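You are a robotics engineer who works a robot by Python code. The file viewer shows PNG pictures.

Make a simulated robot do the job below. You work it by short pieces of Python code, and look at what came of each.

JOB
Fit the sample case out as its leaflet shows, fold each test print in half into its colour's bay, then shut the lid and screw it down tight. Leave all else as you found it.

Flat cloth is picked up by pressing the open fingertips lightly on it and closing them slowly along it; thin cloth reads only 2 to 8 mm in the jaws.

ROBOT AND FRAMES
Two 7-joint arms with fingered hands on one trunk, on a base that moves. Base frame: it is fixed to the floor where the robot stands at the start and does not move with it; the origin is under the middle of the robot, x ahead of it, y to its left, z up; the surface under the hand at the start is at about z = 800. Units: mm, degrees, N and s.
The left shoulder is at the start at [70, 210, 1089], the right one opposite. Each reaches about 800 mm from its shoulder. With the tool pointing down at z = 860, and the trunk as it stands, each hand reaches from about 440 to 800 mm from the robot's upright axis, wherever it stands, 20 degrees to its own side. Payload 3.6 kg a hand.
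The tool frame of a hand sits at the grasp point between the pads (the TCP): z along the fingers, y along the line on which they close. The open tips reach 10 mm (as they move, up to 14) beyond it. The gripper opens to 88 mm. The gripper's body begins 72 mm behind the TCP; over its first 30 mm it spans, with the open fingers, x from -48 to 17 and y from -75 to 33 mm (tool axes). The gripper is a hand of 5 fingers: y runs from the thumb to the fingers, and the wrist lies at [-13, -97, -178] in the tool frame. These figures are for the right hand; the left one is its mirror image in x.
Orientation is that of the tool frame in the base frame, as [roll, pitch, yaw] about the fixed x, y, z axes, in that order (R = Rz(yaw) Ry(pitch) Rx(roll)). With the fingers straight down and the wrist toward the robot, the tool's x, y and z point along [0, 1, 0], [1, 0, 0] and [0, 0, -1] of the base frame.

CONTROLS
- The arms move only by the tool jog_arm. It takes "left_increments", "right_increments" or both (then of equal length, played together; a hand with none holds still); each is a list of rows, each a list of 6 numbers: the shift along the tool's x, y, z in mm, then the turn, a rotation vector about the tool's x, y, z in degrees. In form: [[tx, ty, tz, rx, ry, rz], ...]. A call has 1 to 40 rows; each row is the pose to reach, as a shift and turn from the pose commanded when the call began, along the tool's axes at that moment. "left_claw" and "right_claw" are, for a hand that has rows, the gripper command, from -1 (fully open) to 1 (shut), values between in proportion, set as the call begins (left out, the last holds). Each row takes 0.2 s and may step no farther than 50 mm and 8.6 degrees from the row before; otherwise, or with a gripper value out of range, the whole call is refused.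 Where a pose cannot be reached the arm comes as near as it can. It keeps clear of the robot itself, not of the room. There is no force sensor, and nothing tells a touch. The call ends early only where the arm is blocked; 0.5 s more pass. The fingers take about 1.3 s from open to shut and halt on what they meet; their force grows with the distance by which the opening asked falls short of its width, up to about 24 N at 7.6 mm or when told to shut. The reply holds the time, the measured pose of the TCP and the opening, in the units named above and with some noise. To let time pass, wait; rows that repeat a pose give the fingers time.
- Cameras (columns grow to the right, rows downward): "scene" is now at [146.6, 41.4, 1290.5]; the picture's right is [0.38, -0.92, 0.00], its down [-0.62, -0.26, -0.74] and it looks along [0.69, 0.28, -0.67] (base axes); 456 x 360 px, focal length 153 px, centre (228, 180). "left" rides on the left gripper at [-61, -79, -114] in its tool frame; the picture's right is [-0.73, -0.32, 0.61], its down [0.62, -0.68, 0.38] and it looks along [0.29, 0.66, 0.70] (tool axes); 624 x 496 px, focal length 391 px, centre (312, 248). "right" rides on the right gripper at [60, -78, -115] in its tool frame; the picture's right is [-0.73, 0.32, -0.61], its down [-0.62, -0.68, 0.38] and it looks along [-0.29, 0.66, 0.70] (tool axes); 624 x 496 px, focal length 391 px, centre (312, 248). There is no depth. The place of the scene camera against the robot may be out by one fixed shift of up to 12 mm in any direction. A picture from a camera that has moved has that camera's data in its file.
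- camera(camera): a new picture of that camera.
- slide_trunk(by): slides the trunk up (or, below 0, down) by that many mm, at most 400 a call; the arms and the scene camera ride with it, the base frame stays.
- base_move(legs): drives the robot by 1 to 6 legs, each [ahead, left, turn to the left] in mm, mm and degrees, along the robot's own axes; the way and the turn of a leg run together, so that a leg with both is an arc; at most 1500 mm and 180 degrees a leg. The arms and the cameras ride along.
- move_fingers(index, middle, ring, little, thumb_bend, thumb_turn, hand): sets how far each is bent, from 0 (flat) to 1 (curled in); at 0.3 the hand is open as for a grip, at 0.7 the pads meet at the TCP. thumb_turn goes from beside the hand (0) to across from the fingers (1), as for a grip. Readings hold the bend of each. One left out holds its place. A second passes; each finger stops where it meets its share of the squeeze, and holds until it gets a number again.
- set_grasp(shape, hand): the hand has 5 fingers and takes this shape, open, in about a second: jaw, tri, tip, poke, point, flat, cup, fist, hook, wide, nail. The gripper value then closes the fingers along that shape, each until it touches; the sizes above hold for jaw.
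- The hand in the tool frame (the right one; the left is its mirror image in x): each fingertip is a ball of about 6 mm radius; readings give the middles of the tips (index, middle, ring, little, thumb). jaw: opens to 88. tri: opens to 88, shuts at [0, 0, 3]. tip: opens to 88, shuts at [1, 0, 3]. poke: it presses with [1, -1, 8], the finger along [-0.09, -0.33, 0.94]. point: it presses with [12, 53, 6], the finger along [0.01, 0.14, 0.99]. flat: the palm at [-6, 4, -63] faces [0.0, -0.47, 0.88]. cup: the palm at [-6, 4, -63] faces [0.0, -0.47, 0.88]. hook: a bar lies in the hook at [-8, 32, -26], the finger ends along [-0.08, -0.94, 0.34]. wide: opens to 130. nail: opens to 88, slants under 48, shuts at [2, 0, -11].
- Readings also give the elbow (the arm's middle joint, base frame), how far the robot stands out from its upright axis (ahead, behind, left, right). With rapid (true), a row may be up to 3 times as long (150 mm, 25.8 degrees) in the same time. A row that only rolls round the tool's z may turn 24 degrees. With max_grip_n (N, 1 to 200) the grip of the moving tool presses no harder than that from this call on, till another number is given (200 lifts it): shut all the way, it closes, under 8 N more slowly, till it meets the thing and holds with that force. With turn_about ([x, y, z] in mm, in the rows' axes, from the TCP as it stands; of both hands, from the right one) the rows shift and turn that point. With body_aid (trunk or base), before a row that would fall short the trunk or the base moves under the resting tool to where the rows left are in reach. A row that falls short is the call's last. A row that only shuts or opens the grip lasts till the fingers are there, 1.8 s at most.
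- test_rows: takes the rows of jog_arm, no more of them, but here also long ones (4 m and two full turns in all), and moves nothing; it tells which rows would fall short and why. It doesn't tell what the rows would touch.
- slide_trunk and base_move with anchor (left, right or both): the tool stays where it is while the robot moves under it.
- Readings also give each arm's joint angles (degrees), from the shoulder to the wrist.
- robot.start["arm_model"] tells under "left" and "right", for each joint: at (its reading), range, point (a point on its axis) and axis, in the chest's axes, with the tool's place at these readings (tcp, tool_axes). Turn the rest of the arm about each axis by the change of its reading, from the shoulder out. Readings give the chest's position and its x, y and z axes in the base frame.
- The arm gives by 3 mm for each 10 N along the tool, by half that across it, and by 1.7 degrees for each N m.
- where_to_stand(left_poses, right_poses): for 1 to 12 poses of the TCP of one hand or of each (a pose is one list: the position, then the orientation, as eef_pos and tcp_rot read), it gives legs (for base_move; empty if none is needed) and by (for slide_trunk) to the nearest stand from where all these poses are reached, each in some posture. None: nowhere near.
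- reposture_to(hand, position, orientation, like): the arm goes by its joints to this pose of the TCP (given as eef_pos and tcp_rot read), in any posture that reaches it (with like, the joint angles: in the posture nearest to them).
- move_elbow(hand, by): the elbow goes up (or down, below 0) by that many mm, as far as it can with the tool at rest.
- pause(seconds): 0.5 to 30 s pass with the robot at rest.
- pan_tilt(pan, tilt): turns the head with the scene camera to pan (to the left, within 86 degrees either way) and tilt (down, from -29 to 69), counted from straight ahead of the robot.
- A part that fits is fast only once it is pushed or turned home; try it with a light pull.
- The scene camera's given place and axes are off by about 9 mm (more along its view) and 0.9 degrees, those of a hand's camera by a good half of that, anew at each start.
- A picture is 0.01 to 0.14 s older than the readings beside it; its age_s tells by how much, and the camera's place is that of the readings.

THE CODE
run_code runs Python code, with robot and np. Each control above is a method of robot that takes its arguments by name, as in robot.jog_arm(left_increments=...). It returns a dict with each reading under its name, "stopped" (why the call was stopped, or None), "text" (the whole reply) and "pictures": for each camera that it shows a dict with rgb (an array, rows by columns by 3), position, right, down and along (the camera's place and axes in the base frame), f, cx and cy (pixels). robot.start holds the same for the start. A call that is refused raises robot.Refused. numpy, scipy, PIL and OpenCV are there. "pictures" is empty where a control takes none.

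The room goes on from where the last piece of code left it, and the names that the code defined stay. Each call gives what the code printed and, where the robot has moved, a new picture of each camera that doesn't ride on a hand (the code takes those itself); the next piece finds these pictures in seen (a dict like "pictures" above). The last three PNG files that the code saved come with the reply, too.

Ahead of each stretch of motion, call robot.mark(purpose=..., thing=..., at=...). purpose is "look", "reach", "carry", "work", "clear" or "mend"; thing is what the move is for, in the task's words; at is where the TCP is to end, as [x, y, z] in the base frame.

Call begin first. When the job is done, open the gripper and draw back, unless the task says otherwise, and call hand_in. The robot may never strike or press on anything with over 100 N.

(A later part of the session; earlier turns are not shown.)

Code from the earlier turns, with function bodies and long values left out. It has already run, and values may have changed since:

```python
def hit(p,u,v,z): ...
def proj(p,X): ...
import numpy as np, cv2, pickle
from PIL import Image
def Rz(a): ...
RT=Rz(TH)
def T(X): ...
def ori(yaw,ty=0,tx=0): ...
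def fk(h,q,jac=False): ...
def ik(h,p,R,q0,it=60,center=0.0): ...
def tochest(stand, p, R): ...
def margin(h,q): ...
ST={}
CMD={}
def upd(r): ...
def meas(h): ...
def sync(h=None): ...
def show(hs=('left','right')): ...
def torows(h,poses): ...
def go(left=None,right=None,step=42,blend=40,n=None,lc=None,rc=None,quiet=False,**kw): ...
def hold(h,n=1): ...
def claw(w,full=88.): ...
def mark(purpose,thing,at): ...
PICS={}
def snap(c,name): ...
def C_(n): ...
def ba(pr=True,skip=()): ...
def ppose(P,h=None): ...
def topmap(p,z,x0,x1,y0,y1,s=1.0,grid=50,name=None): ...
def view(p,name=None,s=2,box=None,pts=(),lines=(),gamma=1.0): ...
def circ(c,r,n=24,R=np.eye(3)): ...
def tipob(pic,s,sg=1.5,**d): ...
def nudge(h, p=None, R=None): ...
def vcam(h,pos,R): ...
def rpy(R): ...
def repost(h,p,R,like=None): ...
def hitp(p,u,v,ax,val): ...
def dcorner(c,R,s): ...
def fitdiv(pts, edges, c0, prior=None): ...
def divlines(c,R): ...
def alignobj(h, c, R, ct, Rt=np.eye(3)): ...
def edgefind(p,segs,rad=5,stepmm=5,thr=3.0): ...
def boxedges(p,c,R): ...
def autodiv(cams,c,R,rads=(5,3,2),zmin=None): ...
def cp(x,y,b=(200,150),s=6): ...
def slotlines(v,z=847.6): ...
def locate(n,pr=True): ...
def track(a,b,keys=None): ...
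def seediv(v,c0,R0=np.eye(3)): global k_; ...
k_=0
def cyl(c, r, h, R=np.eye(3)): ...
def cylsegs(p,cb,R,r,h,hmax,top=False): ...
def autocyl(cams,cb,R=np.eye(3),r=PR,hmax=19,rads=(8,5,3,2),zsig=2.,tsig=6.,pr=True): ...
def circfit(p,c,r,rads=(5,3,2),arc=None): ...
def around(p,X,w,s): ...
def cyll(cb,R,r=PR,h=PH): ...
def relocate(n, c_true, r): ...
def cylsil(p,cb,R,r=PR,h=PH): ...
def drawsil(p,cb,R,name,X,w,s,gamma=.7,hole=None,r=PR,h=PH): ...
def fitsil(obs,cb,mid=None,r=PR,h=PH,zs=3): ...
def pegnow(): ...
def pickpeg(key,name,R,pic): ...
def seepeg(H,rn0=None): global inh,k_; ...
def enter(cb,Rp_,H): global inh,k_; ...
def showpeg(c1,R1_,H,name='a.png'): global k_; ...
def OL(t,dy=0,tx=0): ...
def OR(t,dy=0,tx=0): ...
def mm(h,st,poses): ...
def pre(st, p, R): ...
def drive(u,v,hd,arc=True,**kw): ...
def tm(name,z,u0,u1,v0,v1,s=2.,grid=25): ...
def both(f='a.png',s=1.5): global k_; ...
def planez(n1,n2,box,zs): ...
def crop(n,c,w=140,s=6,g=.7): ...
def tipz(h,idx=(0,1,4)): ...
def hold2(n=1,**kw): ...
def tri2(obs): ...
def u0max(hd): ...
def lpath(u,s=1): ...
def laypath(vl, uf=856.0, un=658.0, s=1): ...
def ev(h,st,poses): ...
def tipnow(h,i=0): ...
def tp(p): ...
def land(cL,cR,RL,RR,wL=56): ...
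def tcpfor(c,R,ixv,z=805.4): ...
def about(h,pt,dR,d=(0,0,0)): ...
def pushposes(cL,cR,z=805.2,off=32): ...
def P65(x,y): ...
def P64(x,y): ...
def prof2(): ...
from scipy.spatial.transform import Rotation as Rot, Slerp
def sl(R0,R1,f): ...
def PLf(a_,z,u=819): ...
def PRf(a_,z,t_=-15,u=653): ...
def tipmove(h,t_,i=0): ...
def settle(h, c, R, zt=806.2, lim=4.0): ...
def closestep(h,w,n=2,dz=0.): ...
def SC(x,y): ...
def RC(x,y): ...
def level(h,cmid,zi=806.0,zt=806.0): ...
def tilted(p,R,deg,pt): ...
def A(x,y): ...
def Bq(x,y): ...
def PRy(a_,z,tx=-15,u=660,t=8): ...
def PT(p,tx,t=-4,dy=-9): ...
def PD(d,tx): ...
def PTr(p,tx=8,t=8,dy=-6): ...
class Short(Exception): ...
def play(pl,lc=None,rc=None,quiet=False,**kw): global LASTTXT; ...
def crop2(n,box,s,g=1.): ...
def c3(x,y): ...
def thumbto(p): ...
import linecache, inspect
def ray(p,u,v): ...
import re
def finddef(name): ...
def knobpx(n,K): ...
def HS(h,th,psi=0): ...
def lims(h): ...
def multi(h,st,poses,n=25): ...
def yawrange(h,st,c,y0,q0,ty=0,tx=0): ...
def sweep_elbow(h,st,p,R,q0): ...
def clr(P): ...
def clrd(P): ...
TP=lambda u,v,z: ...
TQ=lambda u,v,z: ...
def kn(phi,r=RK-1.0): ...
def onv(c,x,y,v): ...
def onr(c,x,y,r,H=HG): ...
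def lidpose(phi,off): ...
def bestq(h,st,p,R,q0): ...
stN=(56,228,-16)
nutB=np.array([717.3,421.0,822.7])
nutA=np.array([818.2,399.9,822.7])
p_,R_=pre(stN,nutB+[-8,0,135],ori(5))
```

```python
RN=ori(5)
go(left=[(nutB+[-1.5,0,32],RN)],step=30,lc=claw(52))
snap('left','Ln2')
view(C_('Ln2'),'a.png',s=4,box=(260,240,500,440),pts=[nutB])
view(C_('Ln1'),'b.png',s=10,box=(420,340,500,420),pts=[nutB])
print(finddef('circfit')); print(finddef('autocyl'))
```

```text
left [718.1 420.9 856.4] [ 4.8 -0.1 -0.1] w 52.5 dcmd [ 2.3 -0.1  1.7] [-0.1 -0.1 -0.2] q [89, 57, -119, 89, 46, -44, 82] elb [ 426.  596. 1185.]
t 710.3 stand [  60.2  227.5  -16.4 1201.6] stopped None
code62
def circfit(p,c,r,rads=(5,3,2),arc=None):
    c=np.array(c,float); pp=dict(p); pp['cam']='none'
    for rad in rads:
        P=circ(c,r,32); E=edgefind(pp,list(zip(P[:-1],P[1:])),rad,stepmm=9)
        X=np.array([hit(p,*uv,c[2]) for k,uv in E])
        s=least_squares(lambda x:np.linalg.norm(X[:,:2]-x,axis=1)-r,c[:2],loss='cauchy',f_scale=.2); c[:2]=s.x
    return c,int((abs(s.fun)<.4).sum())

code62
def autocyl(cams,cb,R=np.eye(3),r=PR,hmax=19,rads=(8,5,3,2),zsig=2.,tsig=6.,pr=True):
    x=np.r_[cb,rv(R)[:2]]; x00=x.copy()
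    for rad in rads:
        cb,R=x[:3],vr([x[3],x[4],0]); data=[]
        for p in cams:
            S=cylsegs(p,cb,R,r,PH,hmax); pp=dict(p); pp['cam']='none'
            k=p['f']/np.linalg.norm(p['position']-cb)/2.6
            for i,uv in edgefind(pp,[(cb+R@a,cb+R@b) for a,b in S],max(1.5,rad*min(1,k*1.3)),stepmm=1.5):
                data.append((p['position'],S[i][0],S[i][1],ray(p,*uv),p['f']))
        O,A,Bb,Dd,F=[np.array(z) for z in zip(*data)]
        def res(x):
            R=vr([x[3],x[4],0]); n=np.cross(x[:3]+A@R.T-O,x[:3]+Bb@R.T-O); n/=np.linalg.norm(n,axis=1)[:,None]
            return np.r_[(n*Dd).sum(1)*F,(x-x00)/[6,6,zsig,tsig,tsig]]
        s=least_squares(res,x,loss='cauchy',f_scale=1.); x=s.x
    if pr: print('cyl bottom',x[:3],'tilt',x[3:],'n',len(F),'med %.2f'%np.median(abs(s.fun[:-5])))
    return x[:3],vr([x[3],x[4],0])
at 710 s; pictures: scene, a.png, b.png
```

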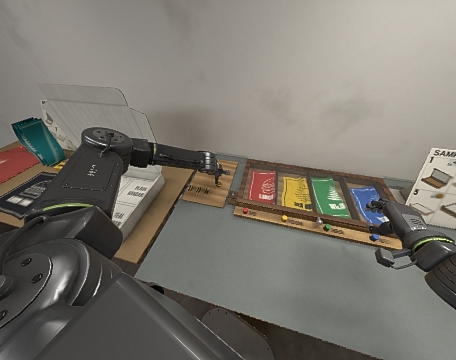

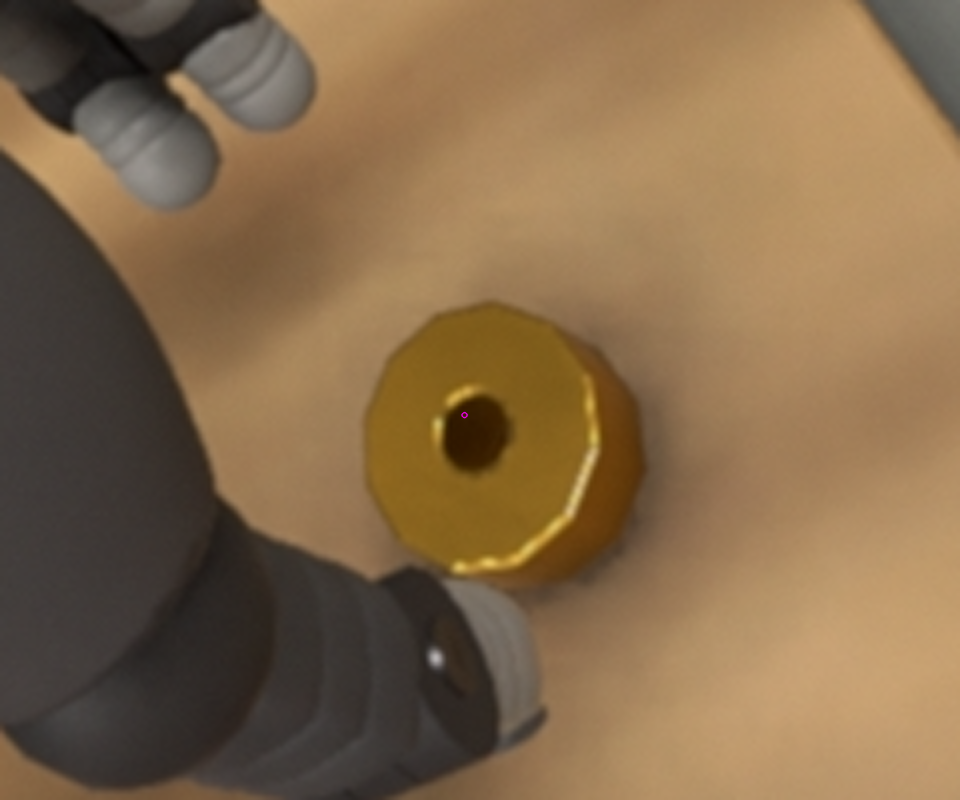

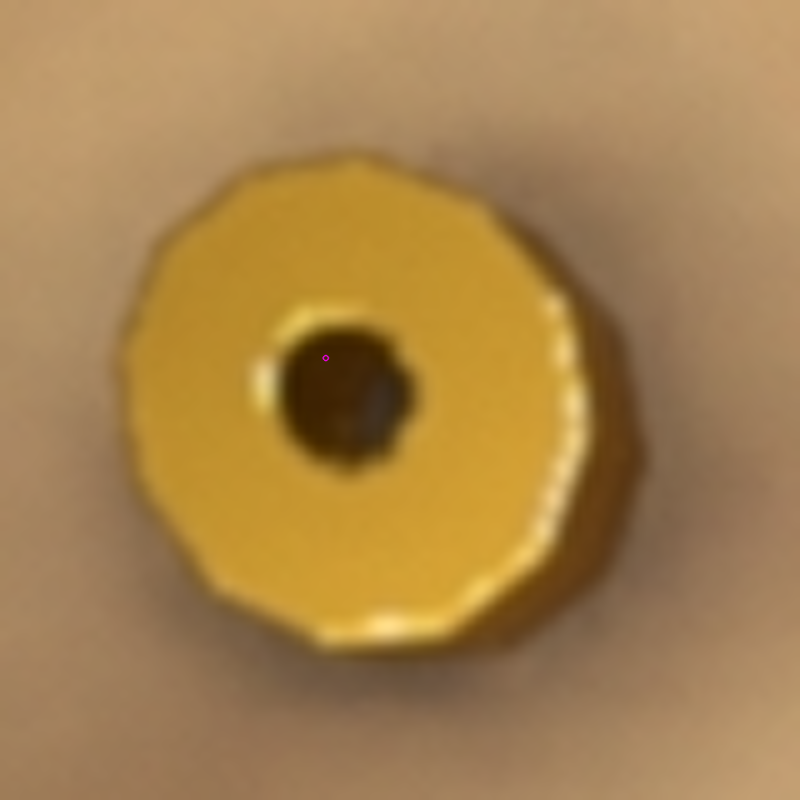

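```python
nB=tri2([('Ln2',(378.5,347)),('Ln1',(454.2,378.8))]); print(nB)
c=C_('Ln2')
V=[(490,302),(555,322),(594,380),(598,455),(570,520),(515,568),(450,572),(395,540),(366,485),(366,412),(390,355),(437,314)]
X=np.array([hit(c,260+x/4,240+y/4,nB[2]) for x,y in V]); cc=X.mean(0); print(cc,np.round(np.linalg.norm(X-cc,axis=1),1), np.round(np.degrees(np.arctan2(*(X-cc)[:,1::-1].T))%30))
def nutlines(top,r=14.7,h=15,a0=0,col=(0,255,255)):
    a=np.radians(a0+np.arange(13)*30); P=np.c_[np.cos(a),np.sin(a),0*a]*r+top
    return [(list(P),col),(list(P-[0,0,h]),(0,255,0))]
a0=np.degrees(np.angle(np.mean(np.exp(12j*np.arctan2(*(X-cc)[:,1::-1].T)))))/12
Image.fromarray(np.hstack([view(c,None,s=8,box=(335,300,440,400),lines=nutlines(cc,np.linalg.norm(X-cc,axis=1).mean(),h,a0)) for h in (12,15)])).save('a.png')
```

```text
[715.63 420.99 821.98]
[715.26 421.04 821.98] [14.9 15.3 15.2 15.  14.9 15.2 15.  14.9 14.9 14.8 15.  15. ] [28. 24. 23. 23. 25. 24. 24. 24. 25. 22. 24. 25.]
at 710 s; pictures: a.png
```

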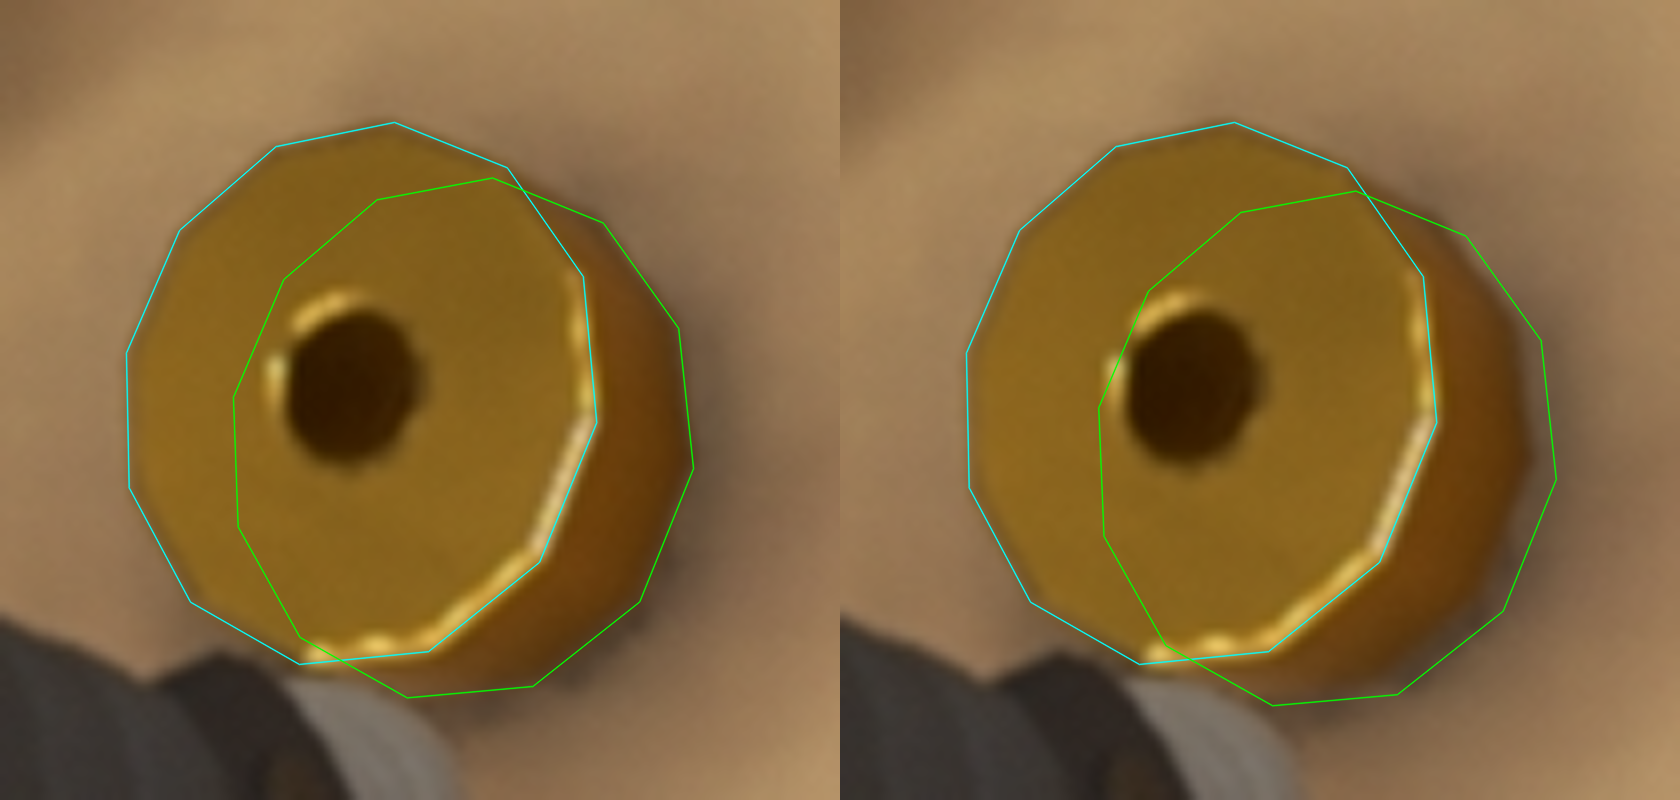

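```python
nB=np.array([715.4,421.0,822.0])
t_=nudge('left',nB+[0,0,-2.2],RN)
go(left=[t_],step=16,lc=claw(46))
print(meas('left')[0]-nB, tipz('left'))
snap('left','Ln3'); view(C_('Ln3'),'a.png',s=4,box=(240,220,480,420),lines=nutlines(nB,15,12,a0))
```

```text
left [713.1 422.  817.1] [ 5.3  0.  -0. ] w 45.4 dcmd [ 0.   0.9 -1. ] [-0.1 -0.1  0.1] q [83, 55, -118, 86, 41, -42, 86] elb [ 433.  586. 1164.]
t 711.4 stand [  60.1  227.6  -16.4 1201.6] stopped None
[-2.31  0.99 -4.9 ] [[742.8, 417.7, 814.3], [741.3, 431.6, 813.9], [683.7, 419.2, 814.8]]
at 711 s; pictures: scene, a.png
```

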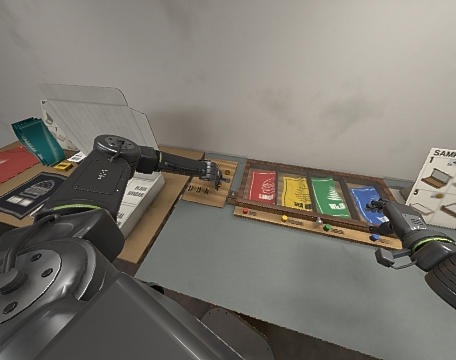

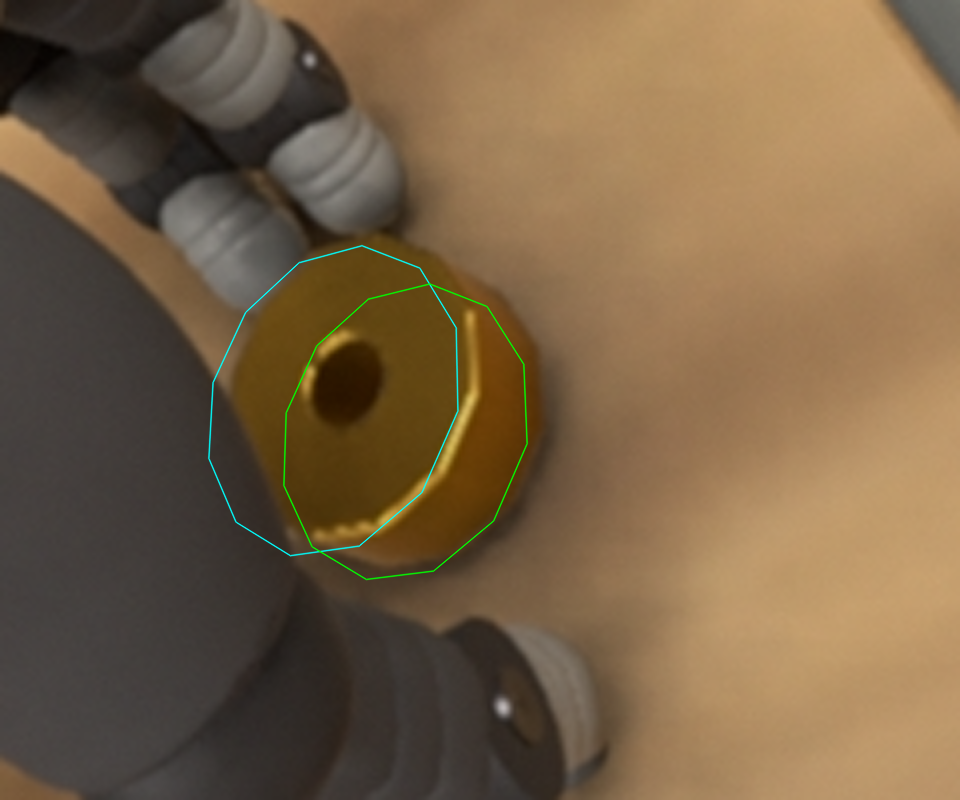

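```python
from scipy.optimize import minimize
from scipy.ndimage import map_coordinates, gaussian_filter
def posof(n,h='left'):
    st=PICS[n]['st']; return T(st[h+'_eef_pos']),RT.T@Rot.from_euler('xyz',st[h+'_tcp_rot'],degrees=True).as_matrix()
def nutsegs(c,top,a0,R=np.eye(3),r=15.,h=12.,hole=4.2):
    a=np.radians(a0+np.arange(13)*30); U=np.c_[np.cos(a),np.sin(a),0*a]@R.T; zz=R[:,2]; S=[]
    for i in range(12):
        A,Bq=top+U[i]*r,top+U[i+1]*r; vis=((U[i]+U[i+1])@(c['position']-A))>0
        S.append((A,Bq,.5 if vis else 1.))
        if vis: S.append((A-zz*h,Bq-zz*h,.7))
        S.append((top+U[i]*hole,top+U[i+1]*hole,.5))
    return S
def nutfit(n,top,a0=None,tilt=False,fixz=False,R0=np.eye(3),pr=True,sig=(2.,1.2,.8)):
    c=C_(n); im=c['rgb'].astype(float); sat=(im.max(2)-im.min(2))/(im.max(2)+5); ok=gaussian_filter((sat>.33).astype(float),1.5)>.9
    def score(x,G):
        R=Rot.from_rotvec(np.radians([x[4],x[5],0])).as_matrix()@R0 if tilt else R0
        t=x[:3].copy()
        if fixz: t[2]=top[2]
        S=nutsegs(c,t,x[3],R); f=np.linspace(.12,.88,5)[:,None]
        A=np.array([s[0] for s in S]);Bq=np.array([s[1] for s in S]);w=np.array([s[2] for s in S])
        pa,pb=proj(c,A),proj(c,Bq); d=pb-pa; L=np.linalg.norm(d,axis=1); nn=np.c_[-d[:,1],d[:,0]]/L[:,None]
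        P=(pa[None]+f[:,None]*d[None]).reshape(-1,2)-.5; N=np.tile(nn,(5,1)); W=np.tile(w*L,5)
        co=[P[:,1],P[:,0]]; m=map_coordinates(ok.astype(float),co,order=1)
        g=np.sqrt(sum((map_coordinates(gx,co,order=1)*N[:,0]+map_coordinates(gy,co,order=1)*N[:,1])**2 for gx,gy in G))
        return -(np.sqrt(g)*m*W).sum()/W.sum()
    Gs=[[(gaussian_filter(im[...,k],s,order=(0,1)),gaussian_filter(im[...,k],s,order=(1,0))) for k in range(3)] for s in sig]
    best=None
    for a in ([a0] if a0 is not None else [0,10,20]):
        x=np.r_[top,a,0,0]
        for G,st_ in zip(Gs,(1.5,.7,.4)):
            nd=6 if tilt else 4
            sim=np.vstack([x[:nd]]+[x[:nd]+np.eye(nd)[i]*st_*[1,1,1,3,2,2][i] for i in range(nd)])
            r=minimize(lambda y:score(np.r_[y,x[nd:]],G),x[:nd],method='Nelder-Mead',options=dict(initial_simplex=sim,xatol=.02,fatol=1e-4,maxfev=500)); x[:nd]=r.x
        if best is None or r.fun<best[0]: best=(r.fun,x.copy())
    x=best[1]
    if fixz: x[2]=top[2]
    R=Rot.from_rotvec(np.radians([x[4],x[5],0])).as_matrix()@R0
    pm,Rm=posof(n,c['cam']) if c['cam']!='scene' else (np.zeros(3),np.eye(3))
    if pr: print(n,'top',np.round(x[:3],1),'a %.1f'%(x[3]%30),'tilt',np.round(x[4:],1),'tool',np.round((x[:3]-pm)@Rm,1),'score %.2f'%-best[0])
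    return x[:3],x[3]%30,R
def nutview(n,top,a0,R=np.eye(3),s=7,half=65,pts=(),gamma=.8):
    c=C_(n); x,y=np.round(proj(c,top-[0,0,5])).astype(int); x=int(np.clip(x,half,624-half)); y=int(np.clip(y,half,496-half))
    box=(x-half,y-half,x+half,y+half)
    return np.hstack([view(c,None,s=s,box=box,gamma=gamma),view(c,None,s=s,box=box,lines=[[a,b] for a,b,w in nutsegs(c,top,a0,R)],pts=pts,gamma=gamma)])
t2,a2,_=nutfit('Ln2',nB); t3,a3,_=nutfit('Ln3',nB+[1,-1,0])
Image.fromarray(nutview('Ln3',t3,a3)).save('a.png')
ps=[]
for i in range(6): upd(robot.camera(camera='left')); ps.append(meas('left')[0])
print(np.round(ps,1))
```

```text
Ln2 top [714.9 420.6 822.8] a 26.7 tilt [0. 0.] tool [ 0.1 -3.3 33.6] score 4.89
Ln3 top [719. 421. 816.] a 0.6 tilt [0. 0.] tool [-1.5  5.8  1.1] score 3.22
[[713.1 422.  817.1]
 [713.1 422.  817.1]
 [713.1 422.  817.1]
 [713.1 422.  817.1]
 [713.1 422.  817.1]
 [713.1 422.  817.1]]
at 711 s; pictures: a.png
```

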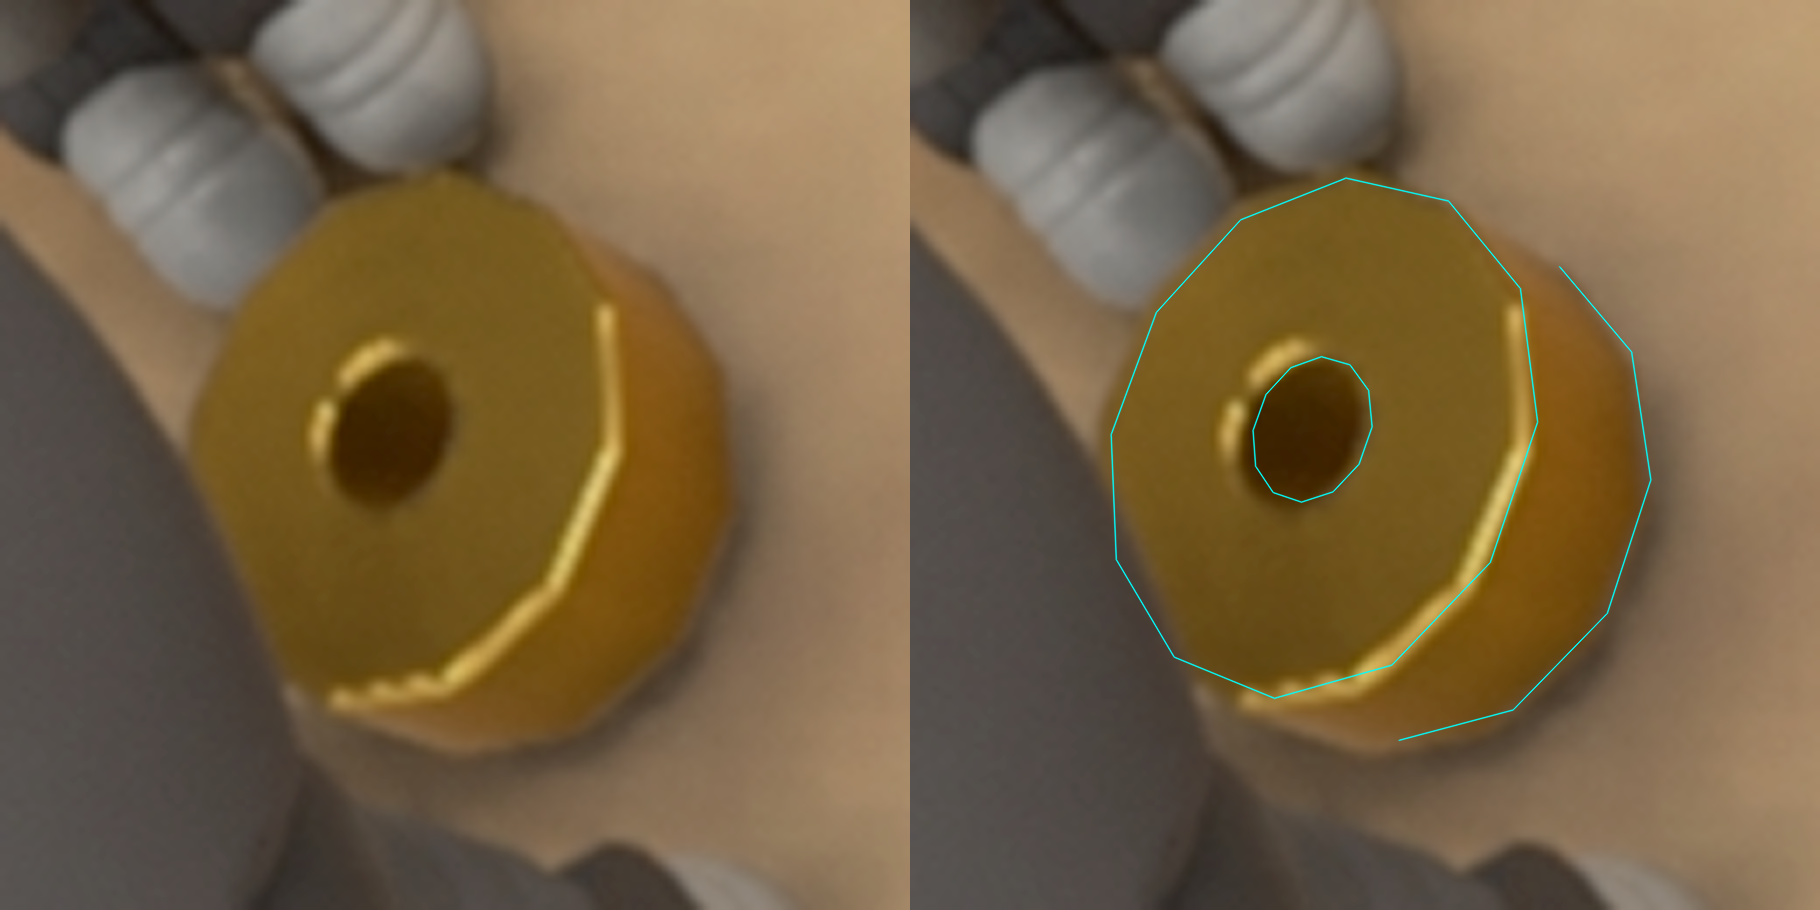

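```python
from scipy.optimize import least_squares
def nutbox(n,top,half=65):
    x,y=np.round(proj(C_(n),top-[0,0,5])).astype(int); return int(np.clip(x,half,624-half))-half,int(np.clip(y,half,496-half))-half
def manfit(n,org,s,tops,bots,hole,top,tilt=False,z=None,h=12.):
    c=C_(n); px=lambda L:np.array(L,float).reshape(-1,2)/s+org
    Tt,Bt,Hh=px(tops),px(bots),px(hole)
    def res(x):
        R=Rot.from_rotvec(np.radians([x[4],x[5],0])).as_matrix(); a=np.radians(x[3]+np.arange(12)*30); U=np.c_[np.cos(a),np.sin(a),0*a]@R.T*15
        o=[]
        for P,Q in ((Tt,x[:3]+U),(Bt,x[:3]+U-R[:,2]*h)):
            q=proj(c,Q)
            for p in P: d=q-p; o+=list(d[np.argmin((d**2).sum(1))])
        for p in Hh: o+=list(proj(c,x[:3])-p)
        return np.r_[o,x[4:]*(.02 if tilt else 10),0 if z is None else (x[2]-z)*10]
    best=min((least_squares(res,np.r_[top,a,0,0]) for a in (0,10,20)),key=lambda r:r.cost); x=best.x
    pm,Rm=posof(n,c['cam'])
    print(n,'top',np.round(x[:3],1),'a %.1f'%(x[3]%30),'tilt',np.round(x[4:],1),'tool',np.round((x[:3]-pm)@Rm,1),'rms %.2f'%np.sqrt(np.mean(best.fun**2)))
    return x[:3],x[3]%30,Rot.from_rotvec(np.radians([x[4],x[5],0])).as_matrix()
org=nutbox('Ln3',t3)
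tops=[(447,170),(545,210),(612,305),(623,450),(560,592),(450,690),(332,708),(190,432),(232,315),(330,212)]; bots=[(660,277),(722,372),(732,505),(680,642),(578,733),(462,753)]
t3,a3,R3=manfit('Ln3',org,7,tops,bots,[(388,428)],nB)
_=manfit('Ln3',org,7,tops,bots,[(388,428)],nB,tilt=True)
_=manfit('Ln3',org,7,tops,bots,[(388,428)],nB,z=822)
```

```text
Ln3 top [716.8 420.  819.6] a 26.6 tilt [0. 0.] tool [-2.3  3.5 -2.5] rms 0.60
Ln3 top [716.8 419.9 819.7] a 27.0 tilt [0.5 0.6] tool [-2.4  3.5 -2.6] rms 0.58
Ln3 top [715.4 418.9 822. ] a 26.7 tilt [0. 0.] tool [-3.3  2.1 -4.9] rms 0.76
at 711 s; pictures: none, as the robot has not moved
```

```python
p,R=CMD['left']; t_=(p+np.array([3.0,-1.8,1.2]),R)
play({'left':[t_]*5},lc=1,max_grip_n=8)
print(ST['left_fingertips'])
snap('left','Ln4'); pm,Rm=meas('left'); org=nutbox('Ln4',nB)
view(C_('Ln4'),'a.png',s=7,box=(org[0],org[1],org[0]+130,org[1]+130),gamma=.7); print(org)
```

```text
left [716.7 418.  818.2] [ 5.3  0.  -0. ] w 22.7 dcmd [ 0.6 -1.3 -1.1] [-0.1 -0.1  0.1] q [83, 55, -118, 86, 41, -42, 86] elb [ 434.  583. 1161.]
t 713.0 stand [  60.2  227.5  -16.4 1201.6] stopped None
[[-6.8, 14.7, 3.5], [6.7, 17.1, 3.0], [21.0, -6.7, -47.8], [29.5, -7.0, -53.2], [0.5, -17.7, 1.8]]
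(262, 264)
at 713 s; pictures: scene, a.png
```

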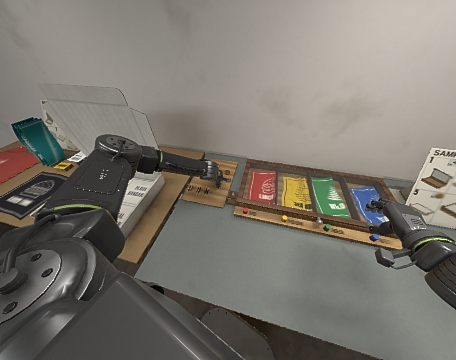

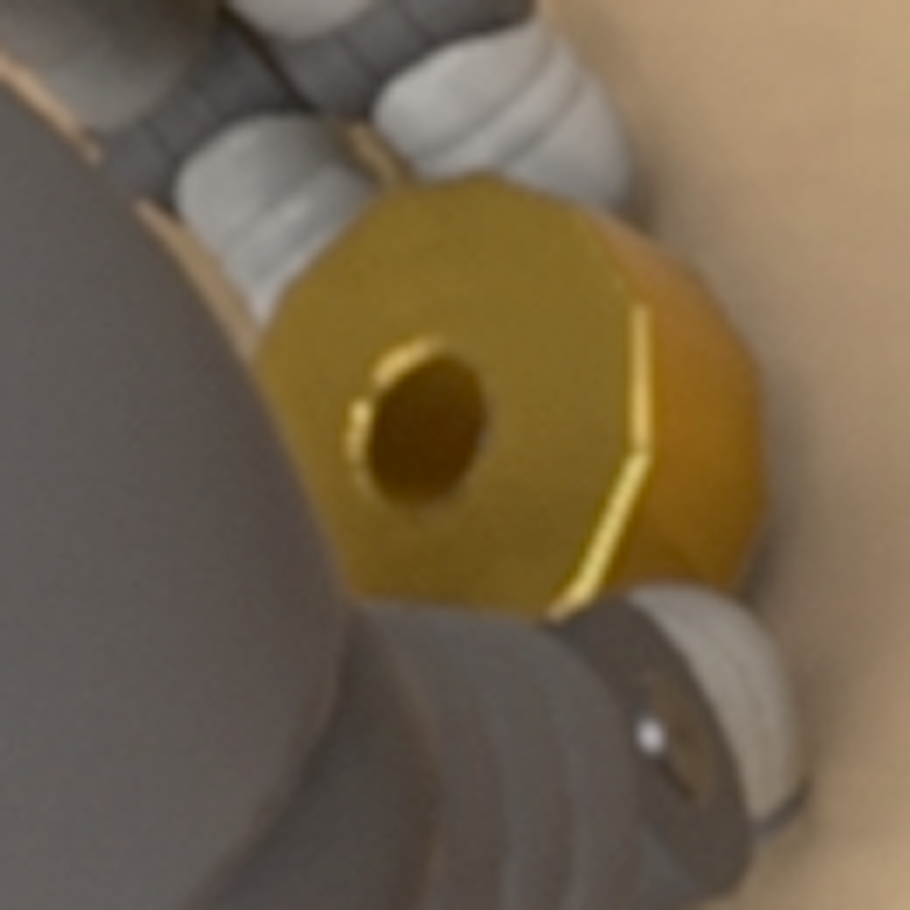

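```python
tops=[(480,172),(580,212),(646,305),(655,452),(592,598),(265,325),(362,212)]; bots=[(695,275),(757,372),(768,503)]
t4,a4,R4=manfit('Ln4',org,7,tops,bots,[(420,425)],nB)
_=manfit('Ln4',org,7,tops,bots,[(420,425)],nB,tilt=True)
view(C_('Ln4'),'a.png',s=7,box=(org[0],org[1],org[0]+130,org[1]+130),gamma=.7,pts=[tipnow('left',i) for i in (0,1,4)],lines=[[a,b] for a,b,w in nutsegs(C_('Ln4'),t4,a4)])
```

```text
Ln4 top [714.8 420.  821.2] a 28.0 tilt [0. 0.] tool [ 2.2 -1.7 -3. ] rms 0.91
Ln4 top [714.4 419.7 821.9] a 28.5 tilt [0.9 1.2] tool [ 1.9 -2.1 -3.7] rms 0.87
at 713 s; pictures: a.png
```

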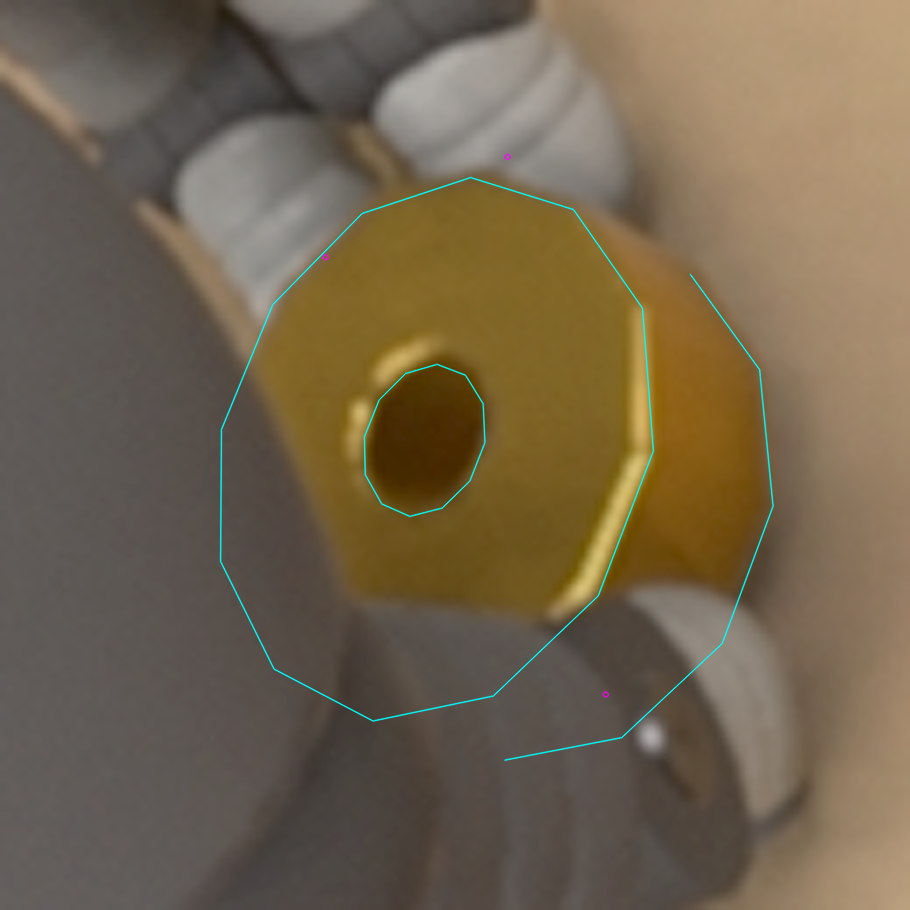

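```python
stL=np.array([639.7,326.1,863.9]); stR=np.array([639.6,-384.6,863.9])
p,R=CMD['left']; RS=ori(20)
mark('carry','brass nut',stL+[0,0,2])
play({'left':[(p+[0,0,z],R) for z in (5,12,22,36)]},quiet=True)
print(ST['left_width'],ST['left_fingertips'])
snap('left','Ln5')
if ST['left_width']>15:
    go(left=[(p+[-12,-14,78],ori(9)),(stL+[0,0,36],RS)],step=30,blend=25)
    snap('left','Ln6')
    view(C_('Ln6'),'a.png',s=4,box=(230,220,500,460),gamma=.7,pts=[stL])
else: view(C_('Ln5'),'a.png',s=2)
```

```text
21.3 [[-7.9, 15.2, 2.9], [7.1, 16.9, 2.4], [20.1, -4.3, -55.2], [30.8, -5.0, -59.0], [0.5, -17.7, 1.8]]
left [639.6 325.1 900.2] [20.  -0.1  0.1] w 21.4 dcmd [-0.1 -1.   0.3] [-0.1  0.1 -0. ] q [92, 49, -115, 109, 45, -76, 109] elb [ 451.  559. 1194.]
t 717.0 stand [  60.   227.5  -16.4 1200. ] stopped None
at 717 s; pictures: scene, a.png
```

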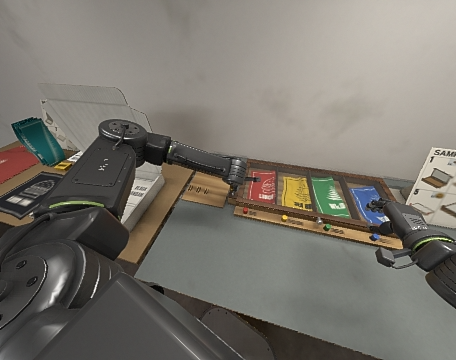

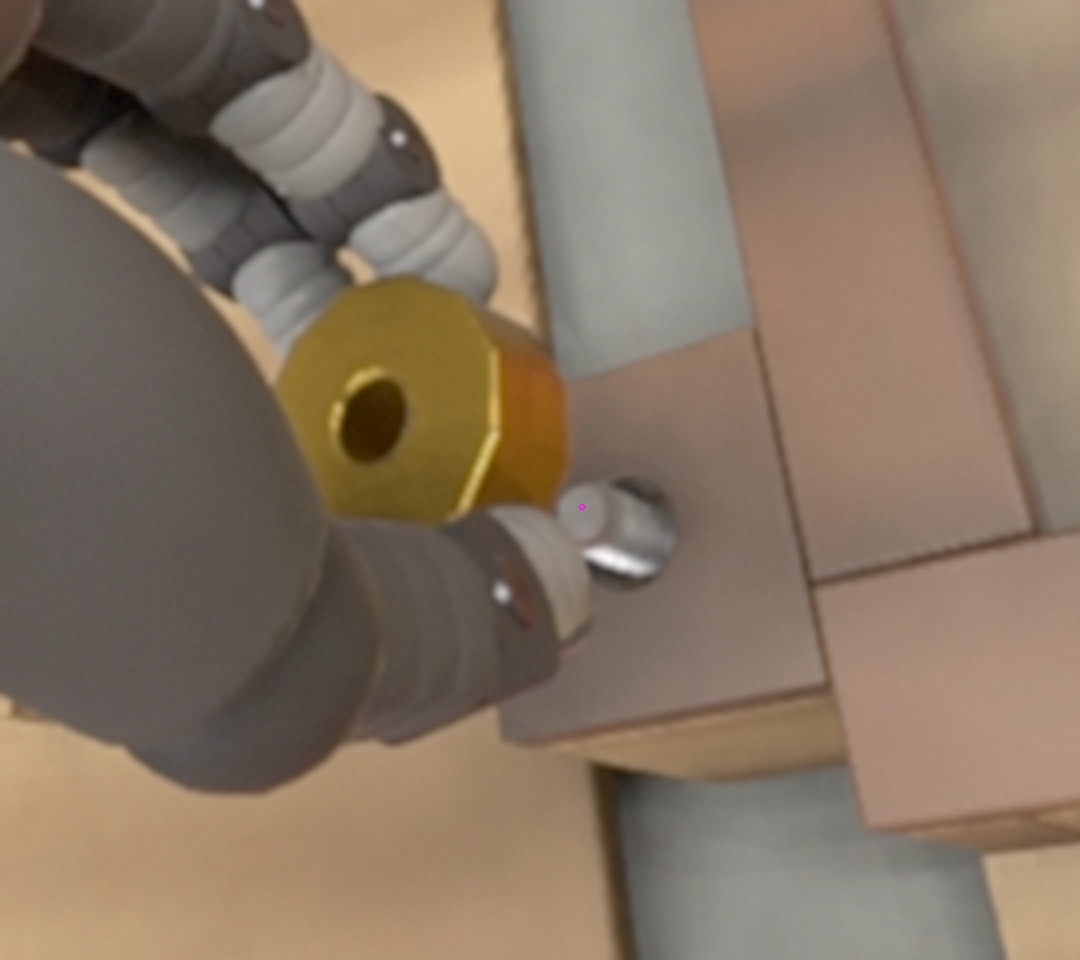

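```python
c=C_('Ln6'); pm,Rm=posof('Ln6')
view(c,'a.png',s=8,box=(290,280,410,380),gamma=.7)
sT=hit(c,375.5,348,863.9); print('stud',sT)
for z in (851,853,855): print(z,hit(c,387,353,z), np.linalg.norm(hit(c,230+752/4,220+326/4,z)-hit(c,230+830/4,220+686/4,z)))
print(ST["left joints allow a turn about the tool's z of"])
```

```text
stud [639.17 326.19 863.9 ]
851 [639.85 327.35 851.  ] 40.9407119516406
853 [639.21 326.36 853.  ] 40.4516743782401
855 [638.56 325.37 855.  ] 39.96263680483971
[60.0, -70.0]
at 717 s; pictures: a.png
```

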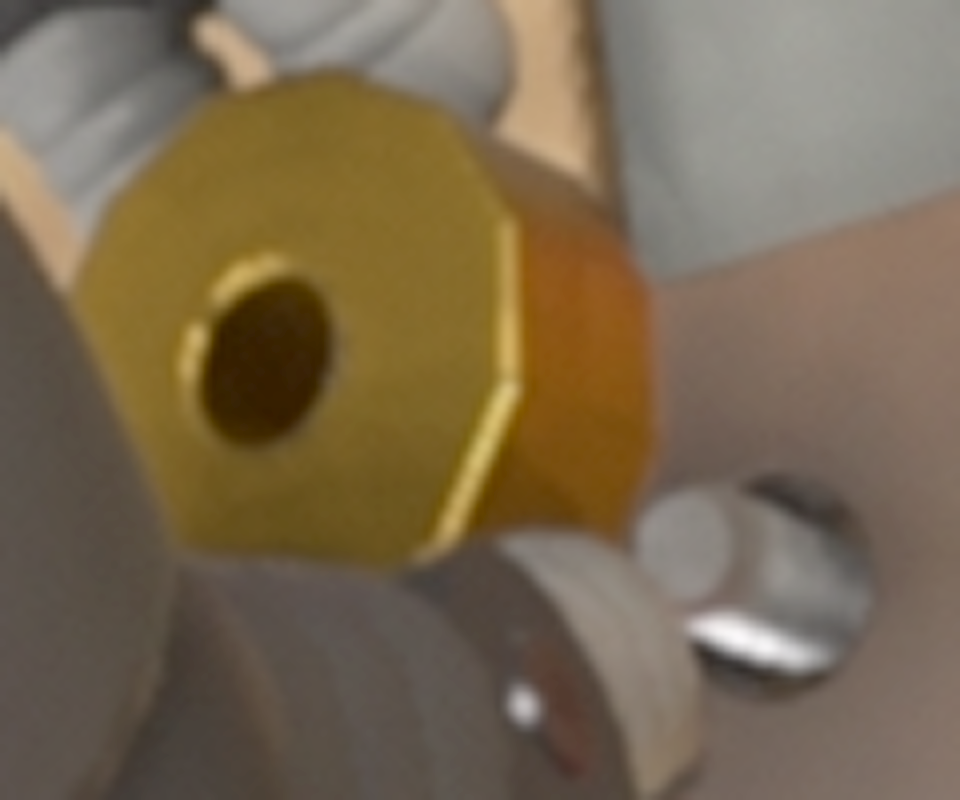

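```python
tops=[(332,68),(450,110),(518,218),(524,392),(445,558),(98,228),(205,105)]; bots=[(592,186),(652,292),(662,440)]
g=pm+Rm@np.array([2,-1.5,-3])
t6,a6,R6=manfit('Ln6',(290,280),8,tops,bots,[(262,355)],g)
t6b,a6b,R6b=manfit('Ln6',(290,280),8,tops,bots,[(262,355)],g,tilt=True)
sT=hit(c,290+685/8,280+542/8,863.9); print(sT)
print('bottom',t6-[0,0,12],t6b-R6b[:,2]*12)
```

```text
Ln6 top [640.  327.3 901.3] a 10.8 tilt [-0.  0.] tool [ 2.   1.1 -1.1] rms 0.95
Ln6 top [639.4 326.6 902.5] a 11.2 tilt [-1.8  1.5] tool [ 1.5  0.2 -2.4] rms 0.85
[639.26 326.11 863.9 ]
bottom [639.97 327.33 889.31] [639.04 326.17 890.56]
at 717 s; pictures: none, as the robot has not moved
```

```python
p,R=CMD['left']; d=np.array([-.2,-.6,0])
play({'left':[(p+d+[0,0,-z],R) for z in (10,19,25,28)]})
print(ST['left_fingertips'])
def ncrop(n,f='a.png',box=(280,270,410,380),s=8,**kw): return view(C_(n),f,s=s,box=box,gamma=.7,**kw)
snap('left','Ln7'); ncrop('Ln7',pts=[sT,[sT[0],sT[1],853]])
```

```text
left [639.4 324.2 873.9] [20.  -0.1 -0. ] w 22.2 dcmd [-0.1 -1.3  2. ] [-0.1 -0.  -0. ] q [89, 48, -117, 107, 42, -74, 112] elb [ 457.  551. 1187.]
t 718.1 stand [  59.9  227.7  -16.4 1200. ] stopped None
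[[-7.9, 15.2, 2.9], [7.1, 16.9, 2.4], [20.1, -4.3, -55.2], [30.8, -5.0, -59.0], [-1.5, -17.9, 2.5]]
at 718 s; pictures: scene, a.png
```

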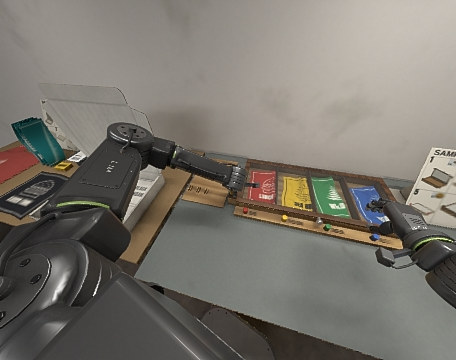

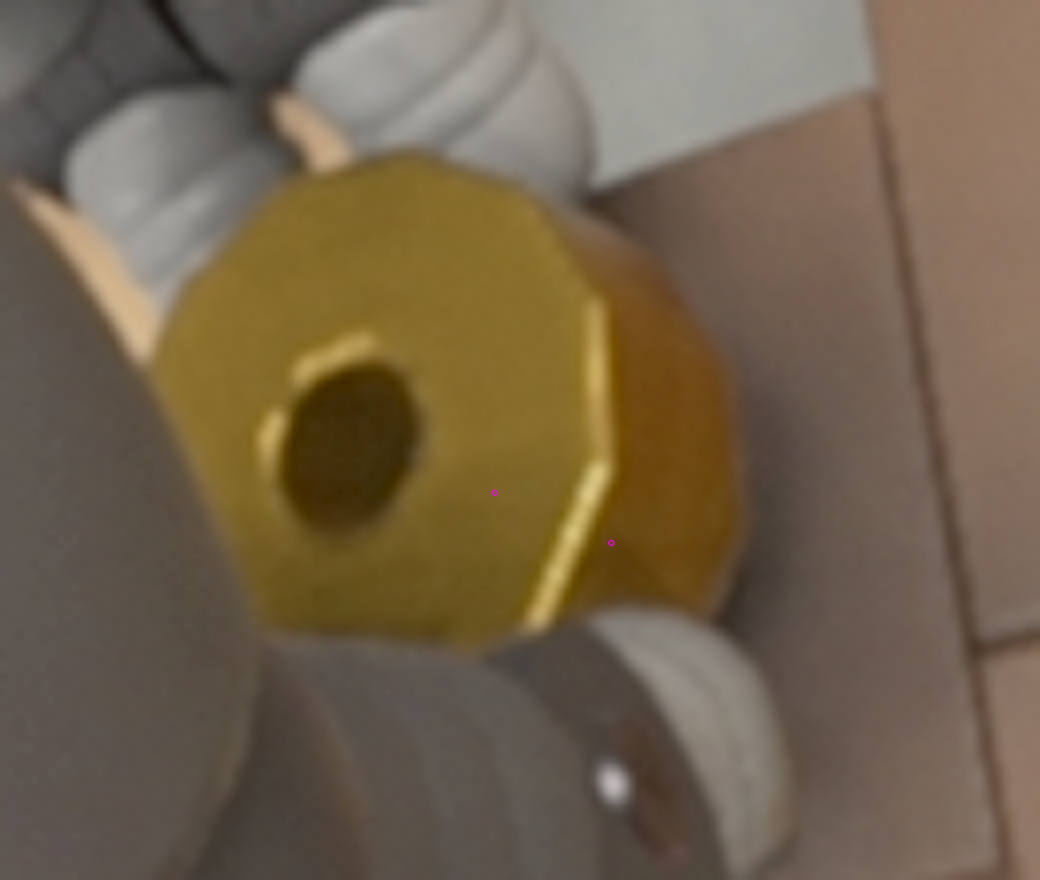

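```python
p,R=CMD['left']
play({'left':[(p+[0,0,-z],R) for z in (2.5,5)]})
print(ST['left_fingertips'])
snap('left','Ln8'); ncrop('Ln8',pts=[sT,[sT[0],sT[1],853]])
```

```text
left [640.7 323.2 871.3] [19.9 -0.1 -0.2] w 22.3 dcmd [ 1.2 -2.3  4.4] [-0.  -0.2 -0.1] q [89, 48, -117, 106, 42, -73, 112] elb [ 455.  549. 1184.]
t 719.0 stand [  58.2  226.6  -16.4 1200.9] stopped None
[[-6.9, 15.0, 3.4], [7.1, 16.9, 2.4], [20.1, -4.3, -55.2], [30.8, -5.0, -59.0], [-1.5, -17.9, 2.5]]
at 719 s; pictures: scene, a.png
```

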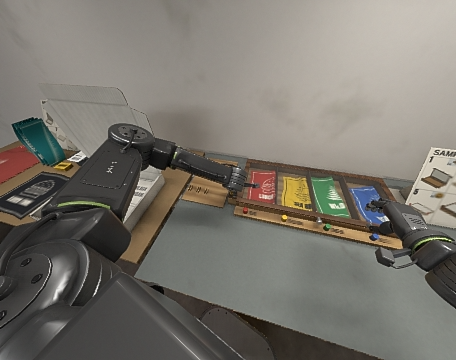

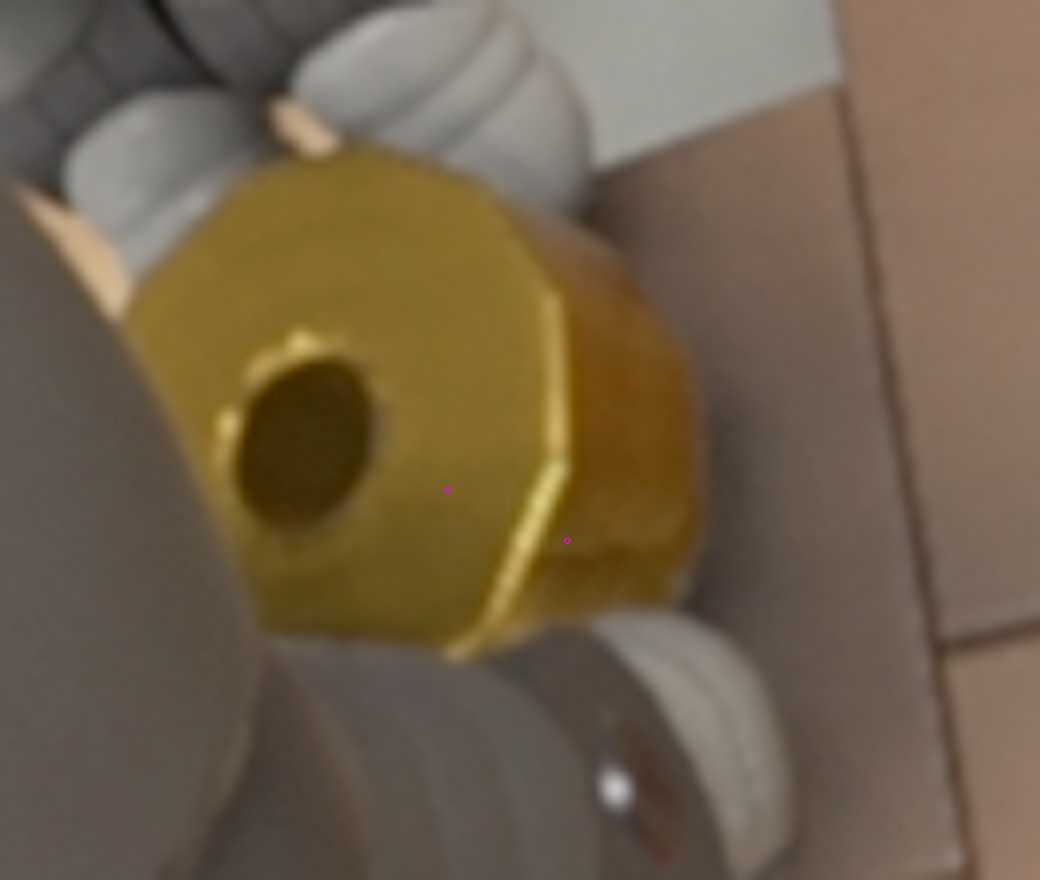

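```python
print(finddef('torows')); print(finddef('plan')); 
src=[k for k in linecache.cache if re.match(r'code\d+$',k) and any('_play0' in l for l in linecache.cache[k][2])]; print(src)
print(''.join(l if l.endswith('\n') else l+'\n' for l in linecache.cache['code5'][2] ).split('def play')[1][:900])
def stroke(c,y0,y1,z0,z1,pt,off,dstep=12):
    n=int(np.ceil(abs(y1-y0)/dstep)); out=[]
    for f in np.linspace(0,1,n+1)[1:]:
        R=ori(y0+(y1-y0)*f); p=np.array([c[0],c[1],0])-R@np.array([pt[0],pt[1],0])+np.array([off[0],off[1],0]); p[2]=z0+(z1-z0)*f; out.append((p,R))
    return out
ps=stroke(sT,20,-130,868.5,867,(2,.3),(0,1))
r=robot.test_rows(left_increments=torows('left',ps)); print(r['text'][:600])
```

```text
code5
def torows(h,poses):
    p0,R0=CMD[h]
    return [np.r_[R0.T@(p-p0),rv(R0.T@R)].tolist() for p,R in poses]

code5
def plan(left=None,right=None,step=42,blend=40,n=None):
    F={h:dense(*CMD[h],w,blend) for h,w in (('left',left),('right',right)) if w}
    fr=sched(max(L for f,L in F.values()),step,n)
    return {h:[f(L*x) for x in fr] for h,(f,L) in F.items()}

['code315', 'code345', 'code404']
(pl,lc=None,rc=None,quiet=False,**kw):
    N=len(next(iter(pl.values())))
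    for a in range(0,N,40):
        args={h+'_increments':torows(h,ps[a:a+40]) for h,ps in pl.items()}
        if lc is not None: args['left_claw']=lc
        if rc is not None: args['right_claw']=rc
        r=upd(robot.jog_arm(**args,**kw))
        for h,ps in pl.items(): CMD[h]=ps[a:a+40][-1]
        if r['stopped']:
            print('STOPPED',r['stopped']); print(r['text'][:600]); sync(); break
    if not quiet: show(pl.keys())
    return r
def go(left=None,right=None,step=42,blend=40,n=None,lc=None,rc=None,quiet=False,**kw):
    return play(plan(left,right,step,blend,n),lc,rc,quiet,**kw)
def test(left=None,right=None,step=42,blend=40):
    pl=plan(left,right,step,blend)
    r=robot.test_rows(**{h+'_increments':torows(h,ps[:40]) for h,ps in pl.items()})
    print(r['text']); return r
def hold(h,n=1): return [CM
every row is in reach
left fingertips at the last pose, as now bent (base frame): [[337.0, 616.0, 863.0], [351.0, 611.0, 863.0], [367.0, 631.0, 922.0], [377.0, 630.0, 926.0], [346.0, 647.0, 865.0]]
at 719 s; pictures: scene
```

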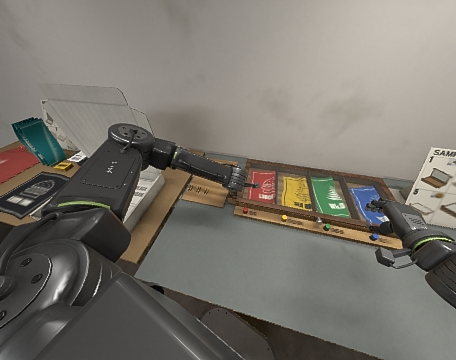

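```python
mark('work','brass nut',stL+[0,0,2])
play({'left':stroke(sT,20,-130,868.0,867,(2,.3),(0,1))})
print(ST['left_fingertips'])
snap('left','Ln9'); ncrop('Ln9',box=(250,250,430,400),s=6,pts=[sT,[sT[0],sT[1],853]])
```

```text
left [637.4 328.4 867.6] [-129.9    0.2   -0.1] w 22.6 dcmd [-0.5 -0.2  0.6] [-0.2 -0.1  0.1] q [78, 42, -100, 60, 130, -78, -107] elb [ 463.  524. 1145.]
t 722.4 stand [  59.1  228.5  -16.4 1200.1] stopped None
[[-6.5, 14.4, 3.3], [7.3, 17.6, 3.1], [20.1, -4.3, -55.2], [30.8, -5.0, -59.0], [-1.8, -17.0, 1.1]]
at 722 s; pictures: scene, a.png
```

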